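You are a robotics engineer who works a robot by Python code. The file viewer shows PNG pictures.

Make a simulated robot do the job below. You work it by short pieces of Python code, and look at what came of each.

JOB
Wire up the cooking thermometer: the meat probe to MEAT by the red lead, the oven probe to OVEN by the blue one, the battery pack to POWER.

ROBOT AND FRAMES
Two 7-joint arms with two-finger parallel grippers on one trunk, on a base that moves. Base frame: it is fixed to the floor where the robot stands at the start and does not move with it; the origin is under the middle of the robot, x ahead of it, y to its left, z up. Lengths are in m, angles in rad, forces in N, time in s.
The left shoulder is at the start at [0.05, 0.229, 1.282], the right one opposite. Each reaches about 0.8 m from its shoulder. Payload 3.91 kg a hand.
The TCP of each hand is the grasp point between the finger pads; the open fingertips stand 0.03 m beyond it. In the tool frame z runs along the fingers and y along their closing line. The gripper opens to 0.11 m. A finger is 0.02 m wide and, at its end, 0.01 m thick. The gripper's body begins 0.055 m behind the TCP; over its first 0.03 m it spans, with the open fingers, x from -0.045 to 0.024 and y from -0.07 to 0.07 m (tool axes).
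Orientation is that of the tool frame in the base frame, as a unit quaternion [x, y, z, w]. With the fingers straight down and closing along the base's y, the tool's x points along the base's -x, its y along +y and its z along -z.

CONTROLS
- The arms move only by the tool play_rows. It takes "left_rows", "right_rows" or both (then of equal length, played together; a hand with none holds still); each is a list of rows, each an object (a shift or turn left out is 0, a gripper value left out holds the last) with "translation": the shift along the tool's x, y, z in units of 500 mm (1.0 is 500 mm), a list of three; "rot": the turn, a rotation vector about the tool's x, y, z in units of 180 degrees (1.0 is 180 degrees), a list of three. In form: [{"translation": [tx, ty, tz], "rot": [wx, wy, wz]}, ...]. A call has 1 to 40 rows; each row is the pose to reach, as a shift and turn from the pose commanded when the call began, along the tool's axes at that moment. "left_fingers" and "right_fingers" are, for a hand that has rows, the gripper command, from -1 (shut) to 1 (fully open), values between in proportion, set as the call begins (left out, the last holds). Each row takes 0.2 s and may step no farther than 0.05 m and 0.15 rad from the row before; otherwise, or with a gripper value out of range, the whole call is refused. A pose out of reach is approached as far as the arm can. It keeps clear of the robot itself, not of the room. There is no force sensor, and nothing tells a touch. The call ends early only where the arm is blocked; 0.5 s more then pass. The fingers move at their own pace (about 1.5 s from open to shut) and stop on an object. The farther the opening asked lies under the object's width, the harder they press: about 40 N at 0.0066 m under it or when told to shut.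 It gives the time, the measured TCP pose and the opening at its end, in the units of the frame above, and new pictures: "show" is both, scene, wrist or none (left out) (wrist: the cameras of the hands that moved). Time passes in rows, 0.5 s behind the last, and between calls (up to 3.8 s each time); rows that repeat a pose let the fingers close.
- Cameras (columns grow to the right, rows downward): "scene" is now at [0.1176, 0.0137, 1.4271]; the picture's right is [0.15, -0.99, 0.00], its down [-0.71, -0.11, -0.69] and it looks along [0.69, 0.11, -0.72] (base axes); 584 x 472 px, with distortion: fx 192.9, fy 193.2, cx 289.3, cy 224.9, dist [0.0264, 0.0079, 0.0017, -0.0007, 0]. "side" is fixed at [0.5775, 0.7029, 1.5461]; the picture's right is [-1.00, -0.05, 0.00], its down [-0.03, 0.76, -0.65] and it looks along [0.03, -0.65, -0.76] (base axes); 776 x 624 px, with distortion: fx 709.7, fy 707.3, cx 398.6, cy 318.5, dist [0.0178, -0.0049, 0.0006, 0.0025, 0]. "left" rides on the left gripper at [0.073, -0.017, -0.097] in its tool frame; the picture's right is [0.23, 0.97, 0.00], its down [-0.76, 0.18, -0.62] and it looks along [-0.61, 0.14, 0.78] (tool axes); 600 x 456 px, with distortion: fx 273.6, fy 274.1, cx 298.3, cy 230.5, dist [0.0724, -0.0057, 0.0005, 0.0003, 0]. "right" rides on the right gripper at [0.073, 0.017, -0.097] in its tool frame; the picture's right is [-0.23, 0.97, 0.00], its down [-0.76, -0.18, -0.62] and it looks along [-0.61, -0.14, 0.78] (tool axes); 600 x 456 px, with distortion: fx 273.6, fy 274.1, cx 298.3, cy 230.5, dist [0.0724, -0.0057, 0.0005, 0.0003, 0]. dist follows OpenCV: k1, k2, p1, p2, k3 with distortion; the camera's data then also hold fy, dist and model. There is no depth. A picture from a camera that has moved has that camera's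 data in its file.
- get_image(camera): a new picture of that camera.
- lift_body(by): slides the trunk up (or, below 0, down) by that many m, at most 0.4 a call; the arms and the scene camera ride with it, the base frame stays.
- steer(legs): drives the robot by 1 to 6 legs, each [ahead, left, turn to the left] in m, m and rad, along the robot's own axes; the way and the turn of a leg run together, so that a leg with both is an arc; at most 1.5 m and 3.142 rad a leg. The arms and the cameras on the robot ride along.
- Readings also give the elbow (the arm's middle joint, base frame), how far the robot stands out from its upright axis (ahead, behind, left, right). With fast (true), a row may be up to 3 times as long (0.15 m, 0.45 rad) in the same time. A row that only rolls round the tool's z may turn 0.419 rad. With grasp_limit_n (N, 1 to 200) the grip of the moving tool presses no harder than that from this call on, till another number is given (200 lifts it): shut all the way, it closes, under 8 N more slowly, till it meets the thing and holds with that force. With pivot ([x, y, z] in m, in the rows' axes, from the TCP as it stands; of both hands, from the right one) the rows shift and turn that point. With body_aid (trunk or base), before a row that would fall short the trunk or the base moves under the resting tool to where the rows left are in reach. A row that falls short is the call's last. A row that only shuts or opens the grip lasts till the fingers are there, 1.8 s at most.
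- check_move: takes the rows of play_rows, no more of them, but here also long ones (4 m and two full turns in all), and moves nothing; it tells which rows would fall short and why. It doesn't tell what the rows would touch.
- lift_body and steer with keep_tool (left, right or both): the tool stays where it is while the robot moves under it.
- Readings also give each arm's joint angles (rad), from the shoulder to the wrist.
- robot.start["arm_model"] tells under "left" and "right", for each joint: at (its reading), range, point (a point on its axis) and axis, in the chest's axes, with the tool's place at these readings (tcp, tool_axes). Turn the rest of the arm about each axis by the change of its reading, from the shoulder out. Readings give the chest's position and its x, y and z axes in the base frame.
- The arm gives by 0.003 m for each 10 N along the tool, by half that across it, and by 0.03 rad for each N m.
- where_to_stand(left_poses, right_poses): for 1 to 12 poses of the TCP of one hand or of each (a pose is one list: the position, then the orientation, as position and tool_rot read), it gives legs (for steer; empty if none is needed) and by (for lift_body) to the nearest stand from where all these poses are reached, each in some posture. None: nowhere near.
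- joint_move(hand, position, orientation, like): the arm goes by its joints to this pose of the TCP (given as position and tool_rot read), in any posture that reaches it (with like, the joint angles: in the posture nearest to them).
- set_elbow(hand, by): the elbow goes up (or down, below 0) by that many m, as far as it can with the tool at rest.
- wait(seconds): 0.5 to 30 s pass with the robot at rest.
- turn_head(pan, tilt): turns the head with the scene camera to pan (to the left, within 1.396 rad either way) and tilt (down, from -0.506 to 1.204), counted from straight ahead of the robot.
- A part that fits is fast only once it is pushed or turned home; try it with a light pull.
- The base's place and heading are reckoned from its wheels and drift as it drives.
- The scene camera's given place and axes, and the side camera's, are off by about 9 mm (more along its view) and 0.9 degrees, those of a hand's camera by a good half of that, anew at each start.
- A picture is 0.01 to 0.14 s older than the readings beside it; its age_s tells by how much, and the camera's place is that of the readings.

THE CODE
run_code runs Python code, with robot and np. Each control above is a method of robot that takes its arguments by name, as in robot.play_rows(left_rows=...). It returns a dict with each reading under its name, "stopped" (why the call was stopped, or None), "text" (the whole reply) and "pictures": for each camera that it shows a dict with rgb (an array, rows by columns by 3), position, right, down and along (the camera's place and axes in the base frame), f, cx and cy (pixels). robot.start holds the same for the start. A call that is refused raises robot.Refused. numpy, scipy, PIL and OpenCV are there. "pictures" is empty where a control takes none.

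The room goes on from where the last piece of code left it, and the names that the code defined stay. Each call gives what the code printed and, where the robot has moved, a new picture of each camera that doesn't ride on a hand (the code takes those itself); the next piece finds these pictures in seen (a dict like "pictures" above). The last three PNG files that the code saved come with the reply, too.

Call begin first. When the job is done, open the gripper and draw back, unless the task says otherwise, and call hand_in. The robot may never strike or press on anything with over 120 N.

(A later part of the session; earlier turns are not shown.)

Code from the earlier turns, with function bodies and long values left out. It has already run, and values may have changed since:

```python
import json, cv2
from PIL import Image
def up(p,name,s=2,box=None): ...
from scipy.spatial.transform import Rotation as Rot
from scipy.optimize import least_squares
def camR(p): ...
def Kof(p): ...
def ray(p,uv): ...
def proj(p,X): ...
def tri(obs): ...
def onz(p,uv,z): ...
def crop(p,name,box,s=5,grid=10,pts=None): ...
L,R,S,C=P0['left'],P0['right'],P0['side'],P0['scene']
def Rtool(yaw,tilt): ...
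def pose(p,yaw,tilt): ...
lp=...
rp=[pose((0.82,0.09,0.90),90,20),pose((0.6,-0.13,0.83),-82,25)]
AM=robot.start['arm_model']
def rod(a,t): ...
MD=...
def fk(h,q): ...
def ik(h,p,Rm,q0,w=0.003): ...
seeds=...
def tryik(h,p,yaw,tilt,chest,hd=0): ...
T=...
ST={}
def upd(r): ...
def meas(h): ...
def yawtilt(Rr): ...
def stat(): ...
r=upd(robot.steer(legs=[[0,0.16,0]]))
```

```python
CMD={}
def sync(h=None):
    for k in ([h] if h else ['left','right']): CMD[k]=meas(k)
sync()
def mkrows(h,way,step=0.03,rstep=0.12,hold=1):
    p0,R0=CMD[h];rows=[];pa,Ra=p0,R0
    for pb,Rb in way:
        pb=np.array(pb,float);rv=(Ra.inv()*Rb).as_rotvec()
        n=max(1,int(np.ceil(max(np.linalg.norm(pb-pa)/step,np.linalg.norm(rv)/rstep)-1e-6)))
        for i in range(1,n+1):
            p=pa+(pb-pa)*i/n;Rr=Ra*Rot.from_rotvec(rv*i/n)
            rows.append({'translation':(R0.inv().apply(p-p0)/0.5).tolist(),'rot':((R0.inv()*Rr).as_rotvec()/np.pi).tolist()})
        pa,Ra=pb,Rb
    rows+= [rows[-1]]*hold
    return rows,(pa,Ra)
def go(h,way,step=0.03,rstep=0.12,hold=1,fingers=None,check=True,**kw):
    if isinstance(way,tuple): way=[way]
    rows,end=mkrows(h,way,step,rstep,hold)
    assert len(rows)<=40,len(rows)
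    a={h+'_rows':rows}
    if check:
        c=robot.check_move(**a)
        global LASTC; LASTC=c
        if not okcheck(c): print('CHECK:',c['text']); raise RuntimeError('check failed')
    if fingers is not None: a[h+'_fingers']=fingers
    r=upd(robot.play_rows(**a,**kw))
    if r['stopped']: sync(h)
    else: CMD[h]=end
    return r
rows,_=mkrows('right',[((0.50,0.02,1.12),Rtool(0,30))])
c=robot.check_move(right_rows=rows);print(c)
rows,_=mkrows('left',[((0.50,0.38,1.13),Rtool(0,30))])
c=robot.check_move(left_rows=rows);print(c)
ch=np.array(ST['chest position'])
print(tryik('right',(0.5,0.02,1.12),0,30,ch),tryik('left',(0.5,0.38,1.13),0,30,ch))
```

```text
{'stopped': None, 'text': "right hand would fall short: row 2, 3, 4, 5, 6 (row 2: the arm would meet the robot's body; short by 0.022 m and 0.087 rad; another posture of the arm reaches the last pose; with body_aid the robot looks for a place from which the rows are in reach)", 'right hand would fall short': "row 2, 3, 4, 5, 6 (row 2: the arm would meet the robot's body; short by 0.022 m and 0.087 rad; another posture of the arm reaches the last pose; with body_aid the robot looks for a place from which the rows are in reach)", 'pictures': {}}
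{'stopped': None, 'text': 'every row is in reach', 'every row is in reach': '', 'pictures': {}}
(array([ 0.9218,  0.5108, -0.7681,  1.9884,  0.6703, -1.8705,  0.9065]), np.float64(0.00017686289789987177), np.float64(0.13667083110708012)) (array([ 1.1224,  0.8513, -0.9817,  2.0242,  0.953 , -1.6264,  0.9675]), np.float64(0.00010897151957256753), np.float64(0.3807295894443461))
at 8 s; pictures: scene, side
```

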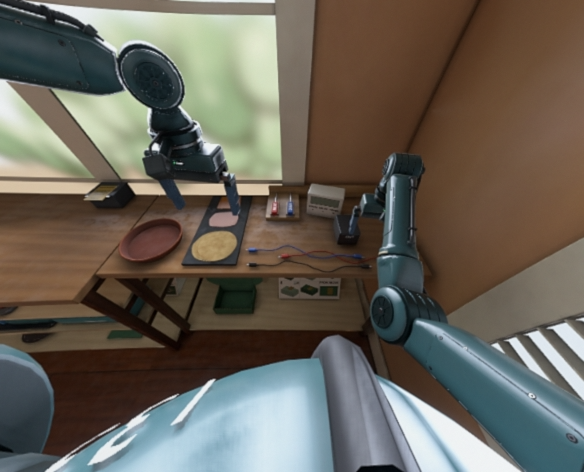

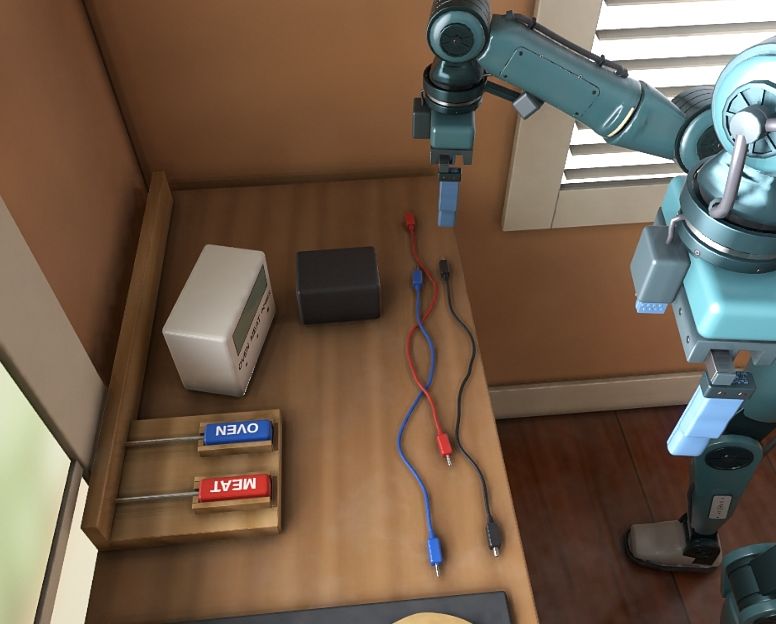

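```python
def okcheck(c): return c['text'].startswith('every row is in reach')
ch=np.array(ST['chest position'])
for p,yaw in [((0.5,0.02,1.12),0),((0.55,0.06,1.13),15),((0.55,0.08,1.13),25)]:
    q,e,mg=tryik('right',p,yaw,30,ch);print(p,q,e,mg,fk('right',q)[2][3]+ch)
ch2=np.array([0.16,0.167,1.16])
for n,p,yaw in T+[('hold',(0.82,0.10,0.91),83),('holdb',(0.69,0.03,0.89),8)]:
    q,e,mg=tryik('right',p,yaw,25,ch2);print(n,round(e,3),round(mg,2),fk('right',q)[2][3]+ch2)
```

```text
(0.5, 0.02, 1.12) [ 0.9218  0.5108 -0.7681  1.9884  0.6703 -1.8705  0.9065] 0.00017686289789987177 0.13667083110708012 [ 0.2777 -0.2017  1.1262]
(0.55, 0.06, 1.13) [ 1.0316  0.4183 -0.8044  1.7503  0.7578 -1.709   0.6223] 3.899600353970421e-05 0.2981000145740309 [ 0.3034 -0.1751  1.1457]
(0.55, 0.08, 1.13) [ 1.0249  0.3851 -0.784   1.7205  0.806  -1.6724  0.4569] 0.00015241291634549587 0.33475864392941124 [ 0.3056 -0.1657  1.1424]
pow 0.0 0.58 [ 0.4744 -0.1204  1.0079]
oven 0.0 0.41 [ 0.5039 -0.0442  1.0611]
mprobe 0.0 0.0 [0.4723 0.0769 1.0686]
oprobe 0.0 0.28 [ 0.498  -0.0037  1.0593]
bat 0.0 0.4 [ 0.3621 -0.2152  0.9367]
redL 0.0 0.62 [ 0.4684 -0.109   0.9942]
bluL 0.0 0.19 [0.4774 0.0218 1.0261]
blkL 0.0 0.3 [ 0.4748 -0.0099  1.0063]
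redR 0.0 0.06 [ 0.322  -0.0154  0.8741]
bluR 0.0 0.0 [0.3036 0.0423 0.8828]
blkR 0.0 0.0 [0.268  0.042  0.8731]
hold 0.0 0.19 [ 0.5156 -0.032   1.1137]
holdb 0.0 0.41 [ 0.4168 -0.1908  0.9673]
at 8 s; pictures: none, as the robot has not moved
```

```python
def jmove(h,p,Rr,like=None):
    a=dict(hand=h,position=list(map(float,p)),orientation=list(map(float,Rr.as_quat())))
    if like is not None: a['like']=list(map(float,like))
    r=upd(robot.joint_move(**a))
    if r['stopped']: sync(h)
    else: CMD[h]=(np.array(p,float),Rr)
    return r
jmove('right',(0.55,0.06,1.13),Rtool(15,30),[1.03,0.35,-0.75,1.75,0.7,-1.72,0.6]);stat()
jmove('left',(0.52,0.40,1.13),Rtool(-10,30),[1.1,0.7,-0.98,1.9,0.95,-1.6,0.9]);stat()
```

```text
left [0.4065 0.4001 1.1742] [-0.  0.  0.] gap 0.1102 q [-0.775, 2.293, 0.857, 1.99, 2.007, -1.328, 0.902] elb [0.2087, 0.6199, 1.4279]
right [0.5501 0.0609 1.1284] [14.86 30.17 -0.08] gap 0.1099 q [1.112, 0.485, -0.925, 1.758, 0.845, -1.635, 0.698] elb [0.3059, -0.1911, 1.1693]
t 10.4 base [0.0001, 0.1672, -0.002] chest [-0.0008, 0.1674, 1.2809] out [0.59, 0.295, 0.525, 0.43]
left [0.5193 0.4005 1.1297] [-9.85 30.13  0.04] gap 0.1102 q [1.091, 0.902, -0.92, 1.943, 1.038, -1.511, 0.688] elb [0.2394, 0.6311, 1.1963]
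right [0.5501 0.061  1.1287] [15.   30.18  0.  ] gap 0.1099 q [1.122, 0.489, -0.935, 1.758, 0.853, -1.63, 0.702] elb [0.3083, -0.1918, 1.169]
t 14.5 base [0.0001, 0.1672, -0.002] chest [-0.0018, 0.1665, 1.281] out [0.59, 0.295, 0.535, 0.431]
at 14 s; pictures: scene, side
```

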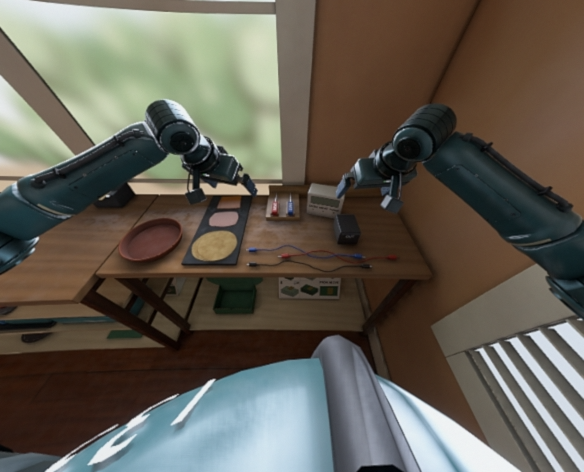

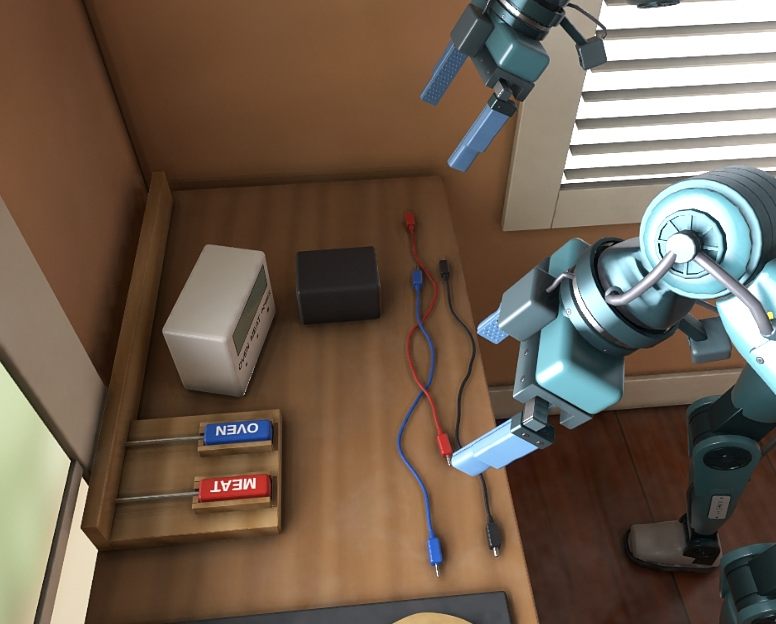

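```python
upd(robot.set_elbow(hand='right',by=-0.06));stat()
upd(robot.steer(legs=[[0.16,0.035,0]]));stat()
```

```text
left [0.5195 0.4007 1.1296] [-9.85 30.13  0.04] gap 0.1102 q [1.089, 0.902, -0.92, 1.943, 1.037, -1.508, 0.688] elb [0.237, 0.6304, 1.1962]
right [0.5503 0.0609 1.1285] [14.99 30.04  0.02] gap 0.1099 q [0.929, 0.314, -0.644, 1.756, 0.621, -1.803, 0.51] elb [0.2983, -0.1472, 1.115]
t 15.5 base [0.0001, 0.1672, -0.002] chest [-0.0011, 0.1674, 1.2811] out [0.59, 0.295, 0.535, 0.381]
left [0.6848 0.4331 1.13  ] [-9.88 30.14 -0.07] gap 0.1102 q [1.089, 0.902, -0.92, 1.943, 1.037, -1.508, 0.688] elb [0.4005, 0.6631, 1.1969]
right [0.7151 0.0936 1.1304] [15.03 29.83  0.16] gap 0.1099 q [0.932, 0.314, -0.646, 1.754, 0.623, -1.805, 0.511] elb [0.4619, -0.1148, 1.1163]
t 17.2 base [0.1633, 0.2006, 0.003] chest [0.1636, 0.1998, 1.282] out [0.59, 0.295, 0.535, 0.381]
at 17 s; pictures: scene, side
```

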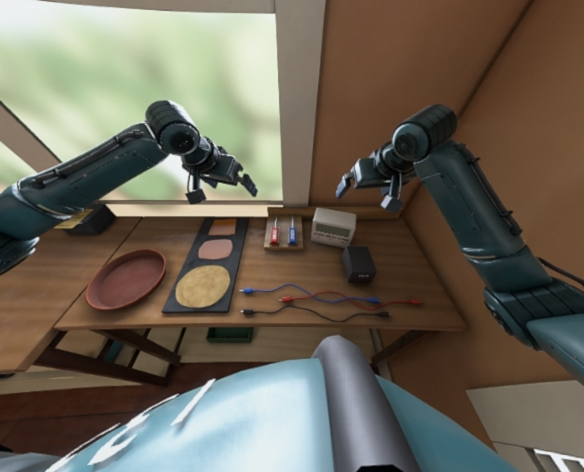

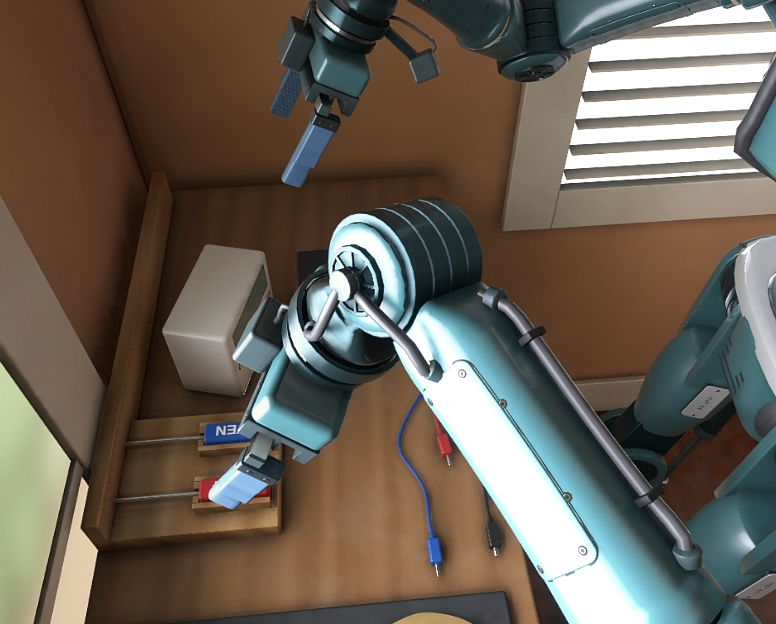

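```python
upd(robot.lift_body(by=-0.11));upd(robot.wait(seconds=1));stat();sync()
V=[]
def snap(c):
    r=robot.get_image(camera=c);upd(r);p=r['pictures'][c];p['cam']=c
    if c in('left','right'): p['tp'],p['tR']=meas(c)
    p['id']=len(V);V.append(p);return p
a=snap('left');b=snap('right');up(a,'l.png');up(b,'r.png')
print(robot.get_image(camera='left')['text'])
```

```text
left [0.6852 0.4332 1.0195] [-9.85 30.13  0.04] gap 0.1102 q [1.086, 0.901, -0.918, 1.943, 1.035, -1.508, 0.689] elb [0.401, 0.665, 1.089]
right [0.7146 0.0929 1.0203] [15.02 29.94  0.15] gap 0.1099 q [0.932, 0.316, -0.648, 1.754, 0.625, -1.803, 0.513] elb [0.4638, -0.114, 1.0059]
t 20.1 base [0.1638, 0.2008, 0.003] chest [0.1636, 0.2001, 1.1715] out [0.59, 0.295, 0.535, 0.382]
taken
at 20 s; pictures: scene, side, l.png, r.png
```

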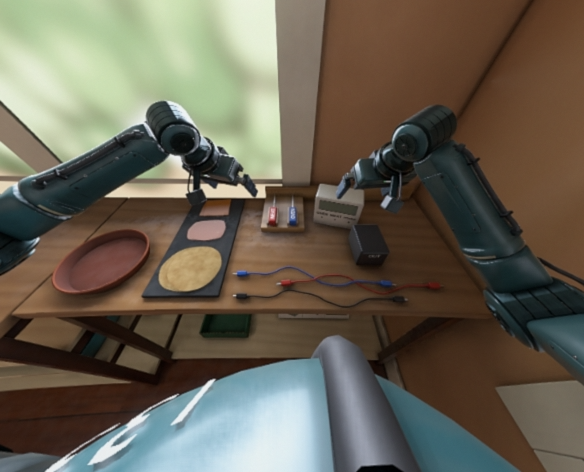

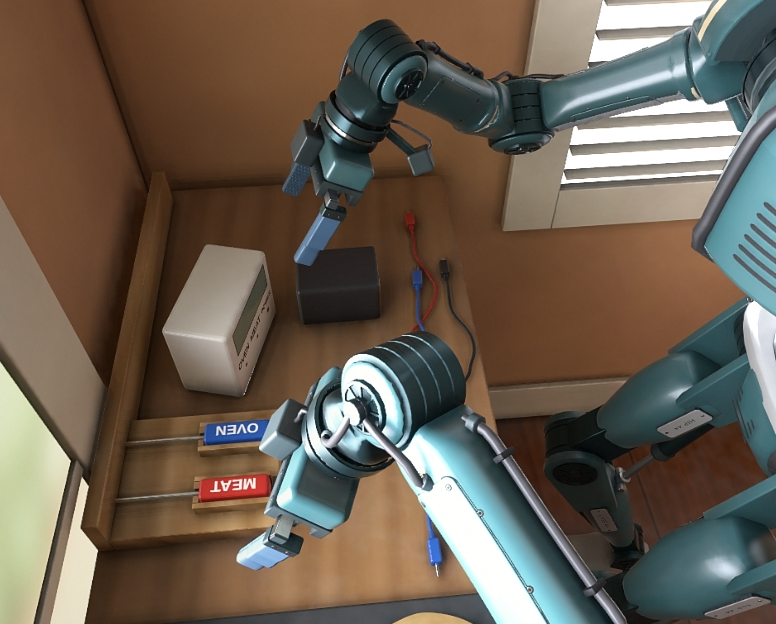

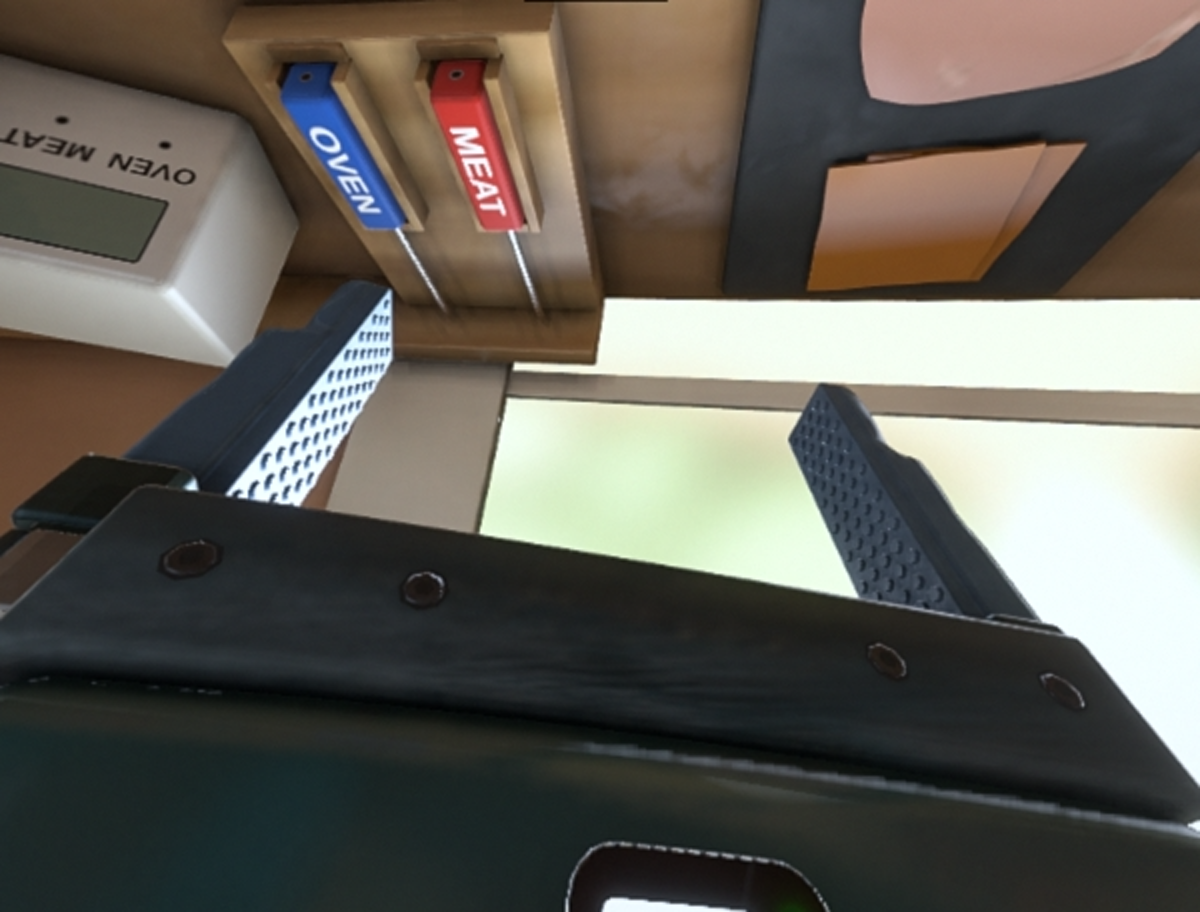

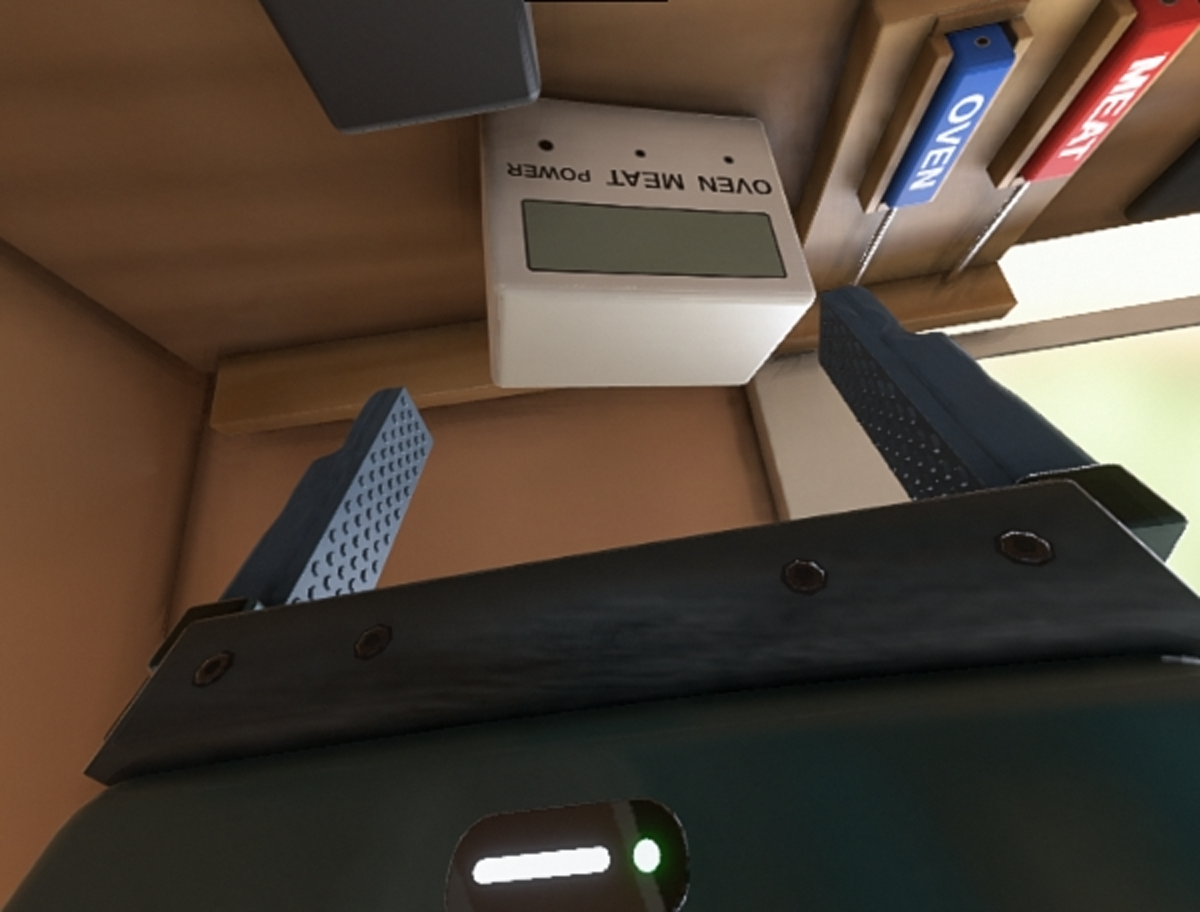

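```python
def sheet(ps,name,cols=2,s=1.25,h=300):
    ims=[cv2.resize(p['rgb'][:h],None,fx=s,fy=s,interpolation=cv2.INTER_CUBIC) for p in ps]
    for im,p in zip(ims,ps): cv2.putText(im,str(p['id']),(5,20),0,0.7,(255,255,0),2)
    while len(ims)%cols: ims.append(np.zeros_like(ims[0]))
    Image.fromarray(np.vstack([np.hstack(ims[i:i+cols]) for i in range(0,len(ims),cols)])).save(name)
go('left',((0.62,0.52,1.03),Rtool(-10,30)))
ps=[]
for p,y,t in [((0.68,0.14,0.97),5,15),((0.71,0.19,0.92),15,25),((0.66,0.22,0.89),25,30),((0.69,0.28,0.92),45,15),((0.68,0.24,0.95),-15,5),((0.72,0.20,0.98),60,10)]:
    go('right',(p,Rtool(y,t)),hold=3);ps.append(snap('right'));print(meas('right')[0]-p,yawtilt(meas('right')[1]),ST['right_elbow'],ST['stands out'],ST['chest position'])
sheet(ps,'a.png')
```

```text
[-0.0011  0.0014  0.    ] [ 5.05 15.06 -0.32] [0.479, -0.0844, 1.0195] [0.544, 0.295, 0.593, 0.354] [0.1637, 0.2001, 1.1714]
[0.0014 0.0005 0.0001] [14.8  25.14 -0.12] [0.4782, -0.0754, 1.0149] [0.584, 0.295, 0.593, 0.343] [0.1636, 0.2, 1.1716]
[-0.0007 -0.001   0.0018] [25.17 30.11 -0.31] [0.4569, -0.088, 0.9846] [0.545, 0.295, 0.593, 0.351] [0.1636, 0.2, 1.1716]
[ 0.0018  0.0016 -0.0001] [44.78 14.95 -0.2 ] [0.4946, 0.001, 1.0459] [0.585, 0.295, 0.593, 0.295] [0.1636, 0.2001, 1.1716]
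[-0.0012  0.001  -0.0005] [-15.19   5.33  -0.1 ] [0.4966, 0.0111, 1.048] [0.558, 0.295, 0.593, 0.295] [0.1633, 0.2011, 1.1715]
[ 0.0008  0.0009 -0.0001] [60.11  9.96 -0.2 ] [0.5108, -0.0413, 1.0836] [0.624, 0.295, 0.593, 0.316] [0.1641, 0.2016, 1.1701]
at 32 s; pictures: scene, side, a.png
```

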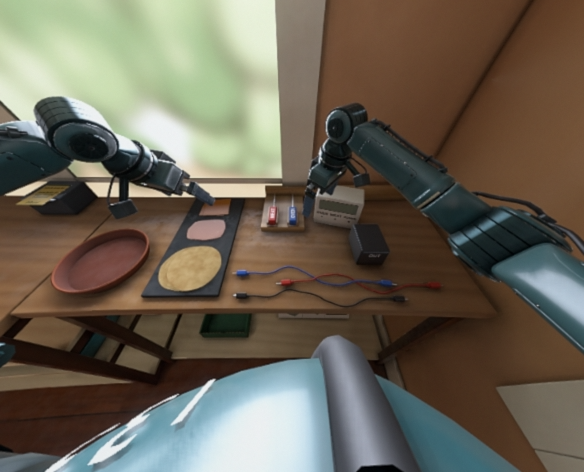

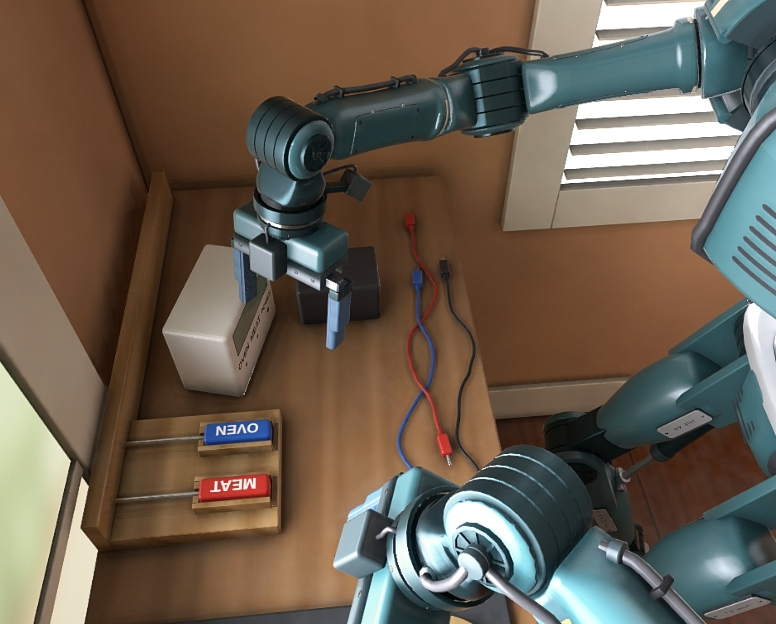

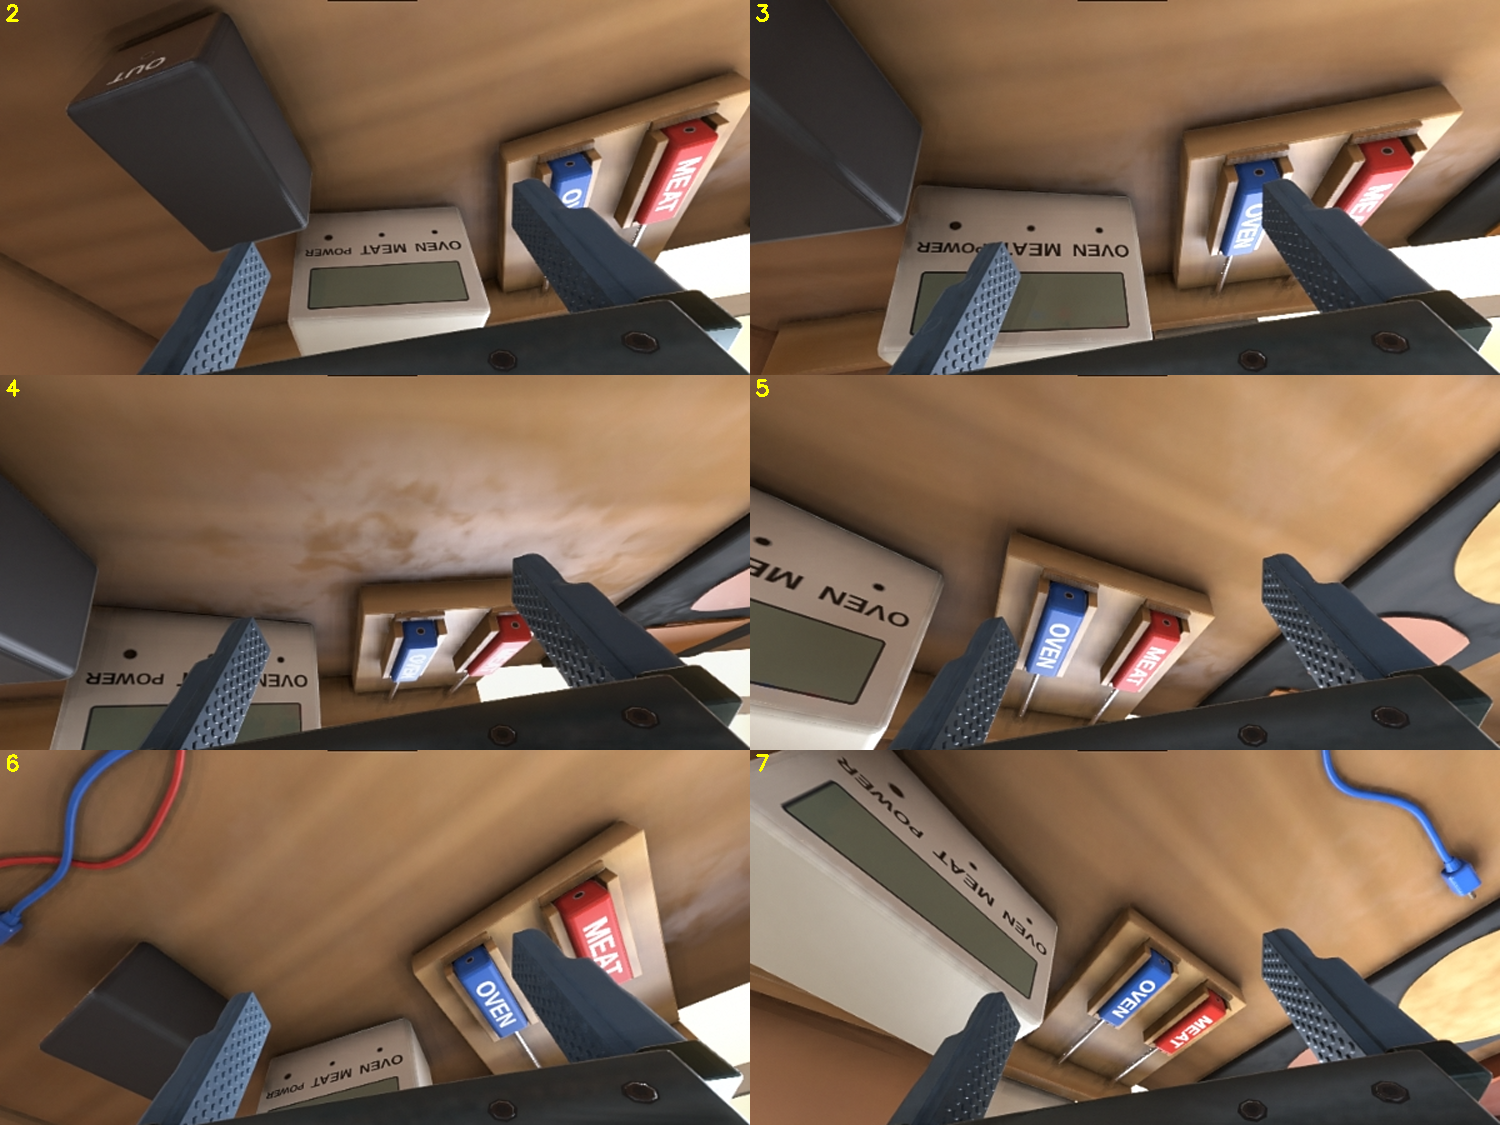

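```python
ps=[]
go('right',((0.62,0.08,0.98),Rtool(10,10)),hold=3);ps.append(snap('right'));print(ST['right_elbow'],ST['stands out'])
go('right',((0.68,-0.03,1.0),Rtool(15,10)),hold=3);ps.append(snap('right'));print(ST['right_elbow'],ST['stands out'])
for p,y,t in [((0.66,0.36,0.93),-20,25),((0.69,0.29,0.90),-35,20),((0.70,0.25,0.96),-60,10),((0.70,0.21,0.91),-10,25),((0.66,0.24,0.89),-5,30),((0.68,0.24,0.96),15,10),((0.60,0.20,0.97),-25,15),((0.62,0.22,0.97),-70,15)]:
    go('left',(p,Rtool(y,t)),hold=3);ps.append(snap('left'));print(meas('left')[0]-p,yawtilt(meas('left')[1]),ST['left_elbow'],ST['stands out'],ST['chest position'])
sheet(ps[:6],'a.png');sheet(ps[6:],'b.png')
```

```text
[0.466, -0.1892, 1.0832] [0.492, 0.295, 0.593, 0.456]
STOPPED: stopped in row 5 (right hand): the arm was blocked; the commanded pose is now the measured one
[0.4611, -0.1999, 1.092] [0.532, 0.295, 0.593, 0.475]
[-0.0002  0.0033  0.001 ] [-19.69  25.08   0.02] [0.4157, 0.6302, 1.0425] [0.538, 0.295, 0.498, 0.475] [0.165, 0.2008, 1.1715]
[0.0004 0.0033 0.0026] [-34.67  20.11  -0.24] [0.4562, 0.5695, 1.037] [0.579, 0.295, 0.436, 0.475] [0.1656, 0.2016, 1.1722]
[-0.0008  0.0045  0.0019] [-59.77  10.44   0.04] [0.5003, 0.5118, 1.0827] [0.601, 0.295, 0.383, 0.475] [0.1655, 0.2017, 1.1722]
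[0.0007 0.0033 0.0013] [-9.8  25.18 -0.16] [0.486, 0.4911, 1.0332] [0.569, 0.295, 0.354, 0.475] [0.166, 0.2015, 1.1727]
[0.0018 0.0018 0.0028] [-4.87 30.05  0.  ] [0.4613, 0.5276, 1.009] [0.532, 0.295, 0.387, 0.475] [0.166, 0.2015, 1.1727]
[0.0011 0.0044 0.0009] [15.22  9.94 -0.17] [0.5001, 0.4818, 1.0596] [0.554, 0.295, 0.347, 0.475] [0.1649, 0.2017, 1.1716]
[-0.002   0.0032  0.0002] [-24.69  15.04   0.11] [0.4944, 0.5039, 1.0627] [0.532, 0.295, 0.36, 0.475] [0.1648, 0.2009, 1.1724]
[0.0014 0.0021 0.0014] [-69.78  15.11   0.03] [0.4937, 0.534, 1.0779] [0.532, 0.295, 0.399, 0.475] [0.165, 0.2022, 1.1714]
at 51 s; pictures: scene, side, a.png, b.png
```

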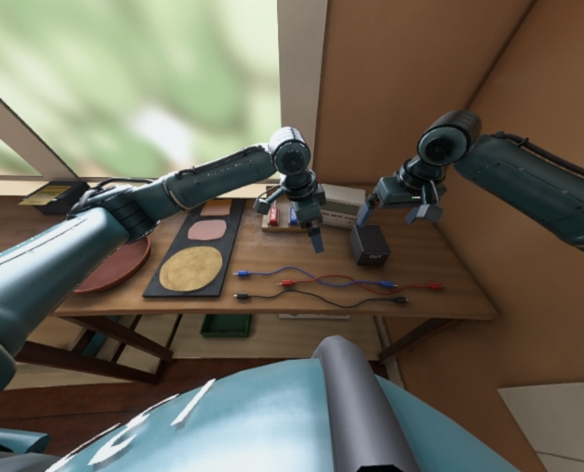

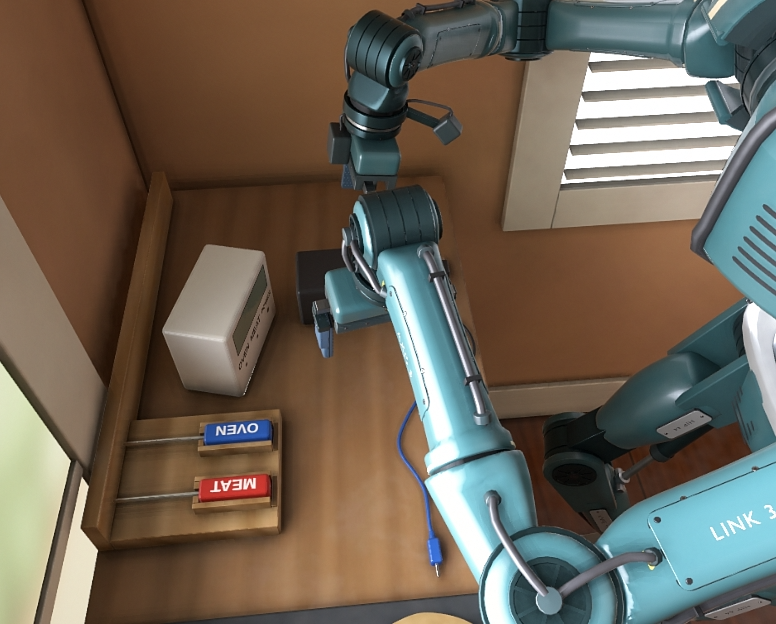

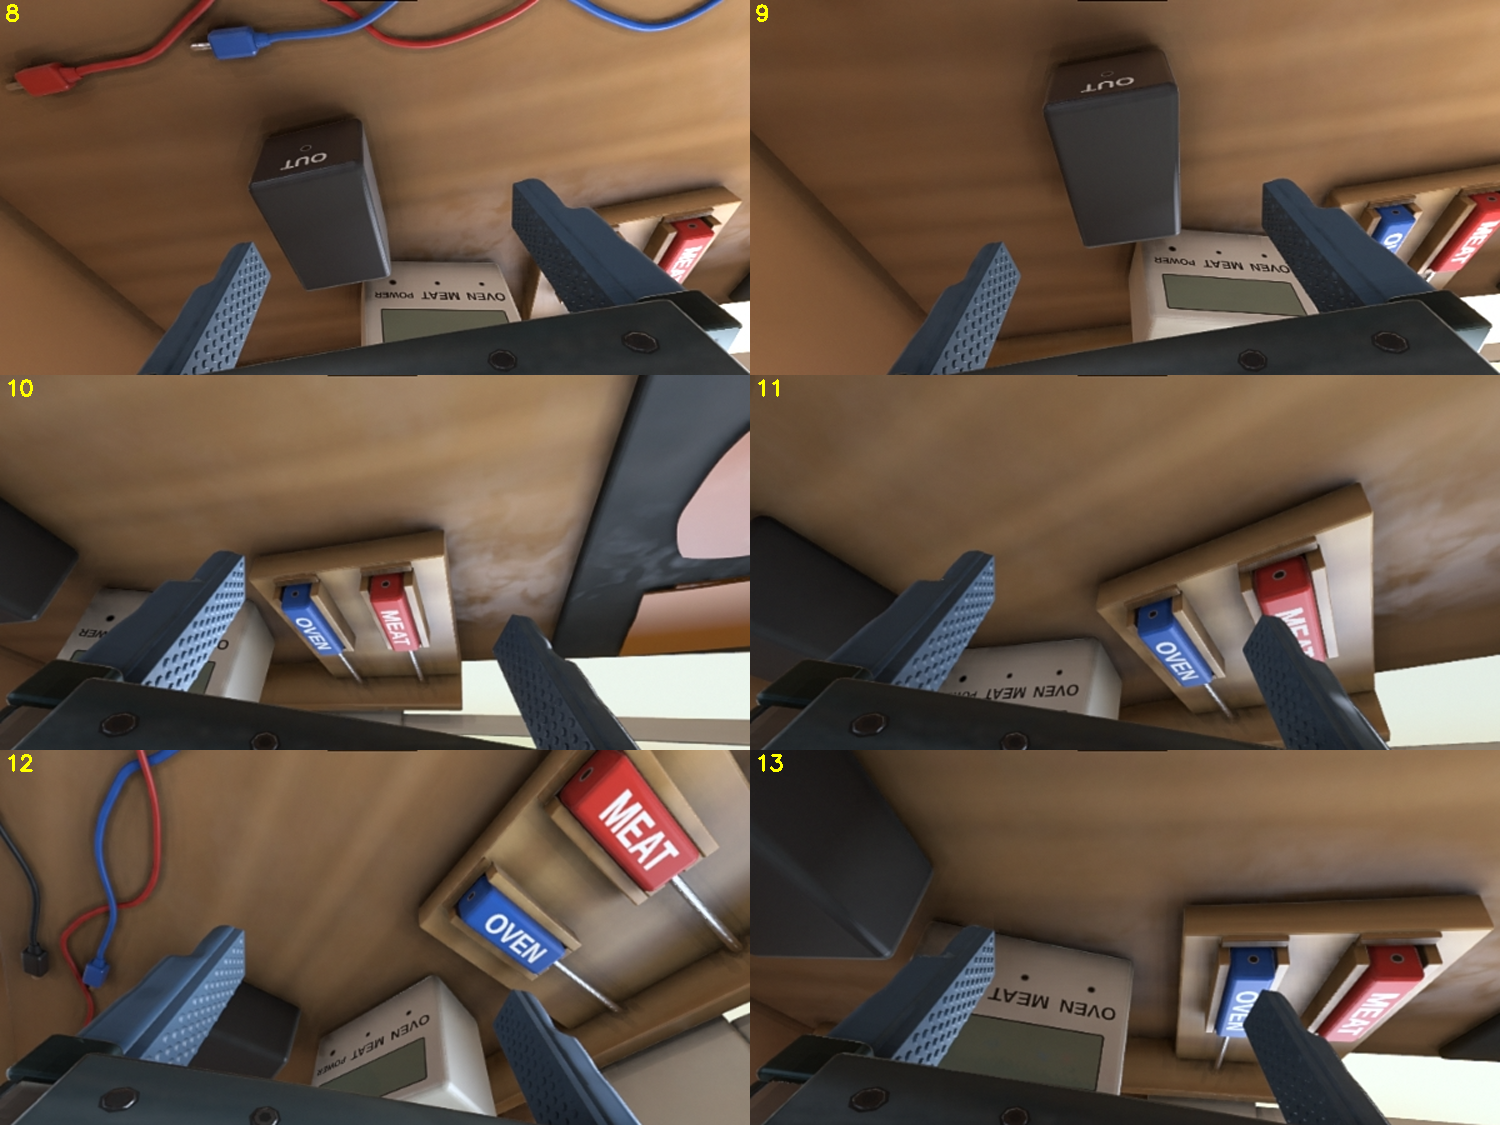

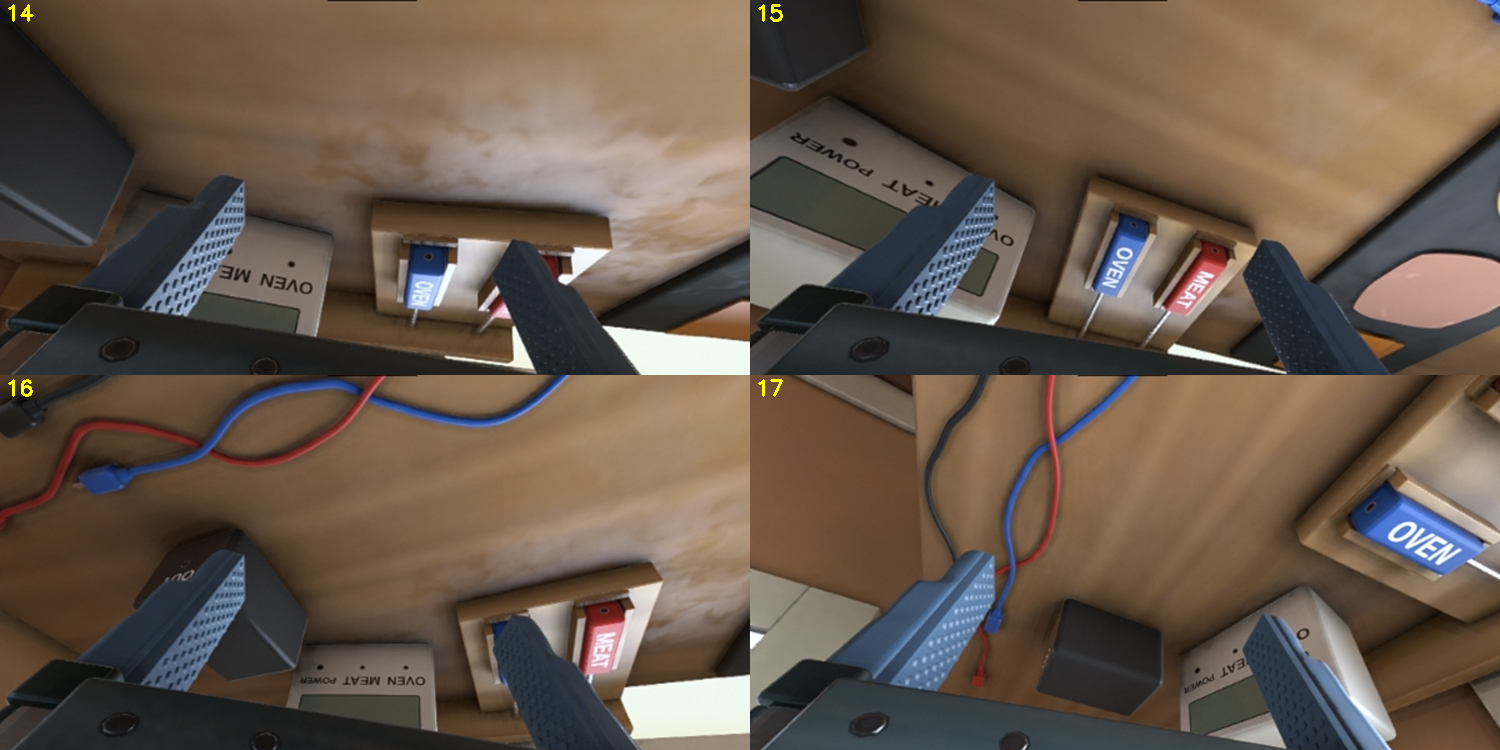

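```python
stat()
upd(robot.set_elbow(hand='right',by=-0.08));stat()
_go=go
def go(*a,soft=False,**k):
    r=_go(*a,**k)
    if r['stopped'] and not soft: stat(); raise RuntimeError('stopped')
    if ST['stands out'][3]>0.43: print('WARNING right elbow out',ST['stands out'],ST['right_elbow'])
    return r
```

```text
left [0.6214 0.2221 0.9714] [-69.78  15.11   0.03] gap 0.1102 q [1.218, 0.405, -1.189, 1.744, 1.278, -1.585, 0.016] elb [0.4937, 0.534, 1.0779]
right [0.6598 0.0405 0.9899] [14.43  9.85  0.14] gap 0.1099 q [1.218, 0.656, -1.084, 1.772, 1.218, -1.749, 0.737] elb [0.4591, -0.1986, 1.0897]
t 51.0 base [0.1635, 0.2029, 0.001] chest [0.165, 0.2022, 1.1714] out [0.532, 0.295, 0.399, 0.475]
left [0.6214 0.2221 0.9716] [-69.78  15.11   0.03] gap 0.1102 q [1.216, 0.405, -1.189, 1.744, 1.276, -1.583, 0.016] elb [0.4905, 0.5369, 1.0742]
right [0.6596 0.0408 0.9897] [14.43  9.85  0.14] gap 0.1099 q [0.962, 0.487, -0.716, 1.77, 0.956, -1.995, 0.599] elb [0.4539, -0.1607, 1.0234]
t 52.0 base [0.1635, 0.2029, 0.001] chest [0.1634, 0.201, 1.1715] out [0.532, 0.295, 0.399, 0.434]
at 52 s; pictures: scene, side
```

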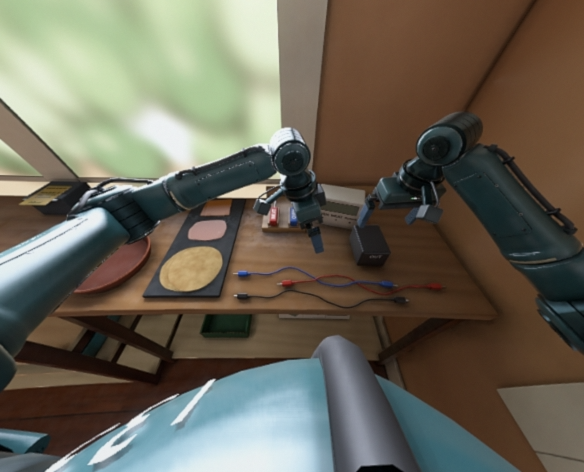

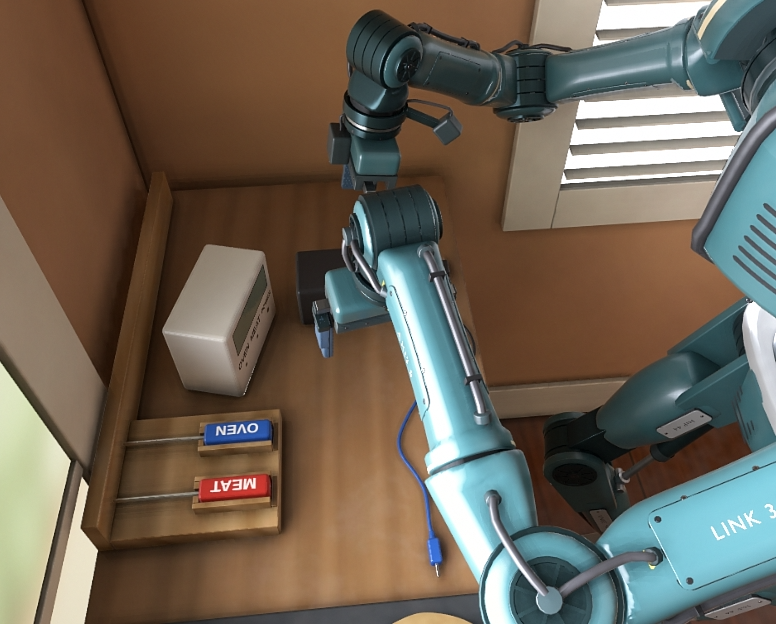

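```python
def sh(i,x,y,col,row): return ((x-750*col)/1.25-0.1,(y-375*row)/1.25-0.1)
man={1:{'P':(273,73),'M':(320,76.5),'O':(364,80),'po':(491,21)},
0:{'M':(31,60),'O':(82,72.5),'po':(153,38.5),'pm':(228,37.5)},
2:{'P':sh(2,328,237,0,0),'M':sh(2,381,234,0,0),'O':sh(2,434,232,0,0),'po':sh(2,570,163,0,0),'pm':sh(2,689,129,0,0)},
3:{'P':sh(3,955,226,1,0),'M':sh(3,1030,228,1,0),'O':sh(3,1099,230,1,0),'po':sh(3,1259,172,1,0),'pm':sh(3,1387,151,1,0)},
4:{'P':sh(4,129,654,0,1),'O':sh(4,280,660,0,1),'po':sh(4,419,631,0,1),'pm':sh(4,516,625,0,1)},
5:{'M':sh(5,763,541,1,1),'O':sh(5,878,587,1,1),'po':sh(5,1068,595,1,1),'pm':sh(5,1167,623,1,1)},
6:{'P':sh(6,288,1076,0,2),'M':sh(6,332,1063,0,2),'O':sh(6,379,1050,0,2),'po':sh(6,469,958,0,2),'pm':sh(6,580,894,0,2)},
7:{'P':sh(7,895,790,1,2),'M':sh(7,973,866,1,2),'O':sh(7,1029,921,1,2)},
8:{'P':sh(8,392,282,0,0),'M':sh(8,436,283,0,0),'O':sh(8,482,284,0,0),'B':sh(8,306,148,0,0)},
9:{'P':sh(9,1172,248,1,0),'M':sh(9,1218,252,1,0),'O':sh(9,1265,256,1,0),'B':sh(9,1107,74,1,0),'po':sh(9,1398,213,1,0)},
10:{'P':sh(10,110,618,0,1),'po':sh(10,295,593,0,1),'pm':sh(10,385,583,0,1)},
11:{'P':sh(11,962,679,1,1),'M':sh(11,1009,676,1,1),'O':sh(11,1059,672,1,1),'po':sh(11,1153,614,1,1),'pm':sh(11,1279,575,1,1)},
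12:{'P':sh(12,332,1053,0,2),'M':sh(12,367,1034,0,2),'O':sh(12,408,1013,0,2),'po':sh(12,471,895,0,2),'pm':sh(12,586,774,0,2)},
13:{'M':sh(13,1024,977,1,2),'O':sh(13,1091,990,1,2),'po':sh(13,1253,958,1,2),'pm':sh(13,1397,958,1,2)},
14:{'O':sh(14,291,264,0,0),'po':sh(14,428,257,0,0)},
15:{'P':sh(15,849,142,1,0),'M':sh(15,928,183,1,0),'po':sh(15,1135,224,1,0)},
16:{'P':sh(16,319,667,0,1),'M':sh(16,362,667,0,1),'O':sh(16,406,667,0,1),'pm':sh(16,604,610,0,1),'B':sh(16,185,565,0,1)},
17:{'P':sh(17,1197,669,1,1),'M':sh(17,1235,651,1,1),'po':sh(17,1370,507,1,1)}}
def blob(p,uv,rad=5,ch=None):
    a=p['rgb'].astype(float);g=a.max(2) if ch is None else a[...,ch]
    u,v=uv;s=6
    pat=cv2.getRectSubPix(g.astype(np.float32),(2*rad+5,2*rad+5),(float(u),float(v)))
    big=cv2.resize(pat,None,fx=s,fy=s,interpolation=cv2.INTER_CUBIC);n=big.shape[0];c=(n-1)/2
    yy,xx=np.mgrid[:n,:n];rr=np.hypot(xx-c,yy-c)/s
    sm=np.where(rr<2.0,big,1e9);iy,ix=np.unravel_index(sm.argmin(),sm.shape);lo=big[iy,ix]
    hi=np.median(big[(rr>rad-1.5)&(rr<rad+1)])
    m=(big<lo+0.45*(hi-lo)).astype(np.uint8);_,lab=cv2.connectedComponents(m);mm=(lab==lab[iy,ix])&(rr<rad+1)
    return np.array([u+(xx[mm].mean()-c)/s,v+(yy[mm].mean()-c)/s]),np.sqrt(mm.sum()/np.pi)/s
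OBS=[];tiles=[]
for i,d in man.items():
    for k,uv in d.items():
        w,rd=blob(V[i],uv,6 if k=='P' else 5) if k!='B' else (np.array(uv),0)
        OBS.append((i,k,w))
        t=cv2.resize(cv2.getRectSubPix(V[i]['rgb'],(19,19),tuple(map(float,w))),None,fx=6,fy=6,interpolation=cv2.INTER_CUBIC)
        cv2.drawMarker(t,(56,56),(0,255,0),cv2.MARKER_CROSS,7,1);cv2.putText(t,f'{i}{k}',(2,14),0,0.5,(255,255,0),1);tiles.append(t)
while len(tiles)%12: tiles.append(np.zeros_like(tiles[0]))
Image.fromarray(np.vstack([np.hstack(tiles[i:i+12]) for i in range(0,len(tiles),12)])).save('a.png')
for i in (0,1,2,3,10,11):
    p=V[i];print(i,p['tR'].inv().apply(p['position']-p['tp']),(p['tR'].inv()*Rot.from_matrix(camR(p).T)).as_rotvec())
crop(V[0],'b.png',(150,120,450,260),5);crop(V[1],'c.png',(150,120,450,260),5)
```

```text
0 [ 0.0751 -0.0157 -0.0974] [-0.5643 -0.4535  1.2866]
1 [ 0.0746  0.0176 -0.0967] [-0.4765 -0.6053  1.7229]
2 [ 0.0745  0.0158 -0.0979] [-0.4776 -0.6005  1.7263]
3 [ 0.073   0.0185 -0.0977] [-0.4797 -0.6011  1.7231]
10 [ 0.0737 -0.0164 -0.0961] [-0.5663 -0.4521  1.2862]
11 [ 0.0731 -0.0181 -0.0952] [-0.566  -0.4506  1.2889]
at 52 s; pictures: a.png, b.png, c.png
```

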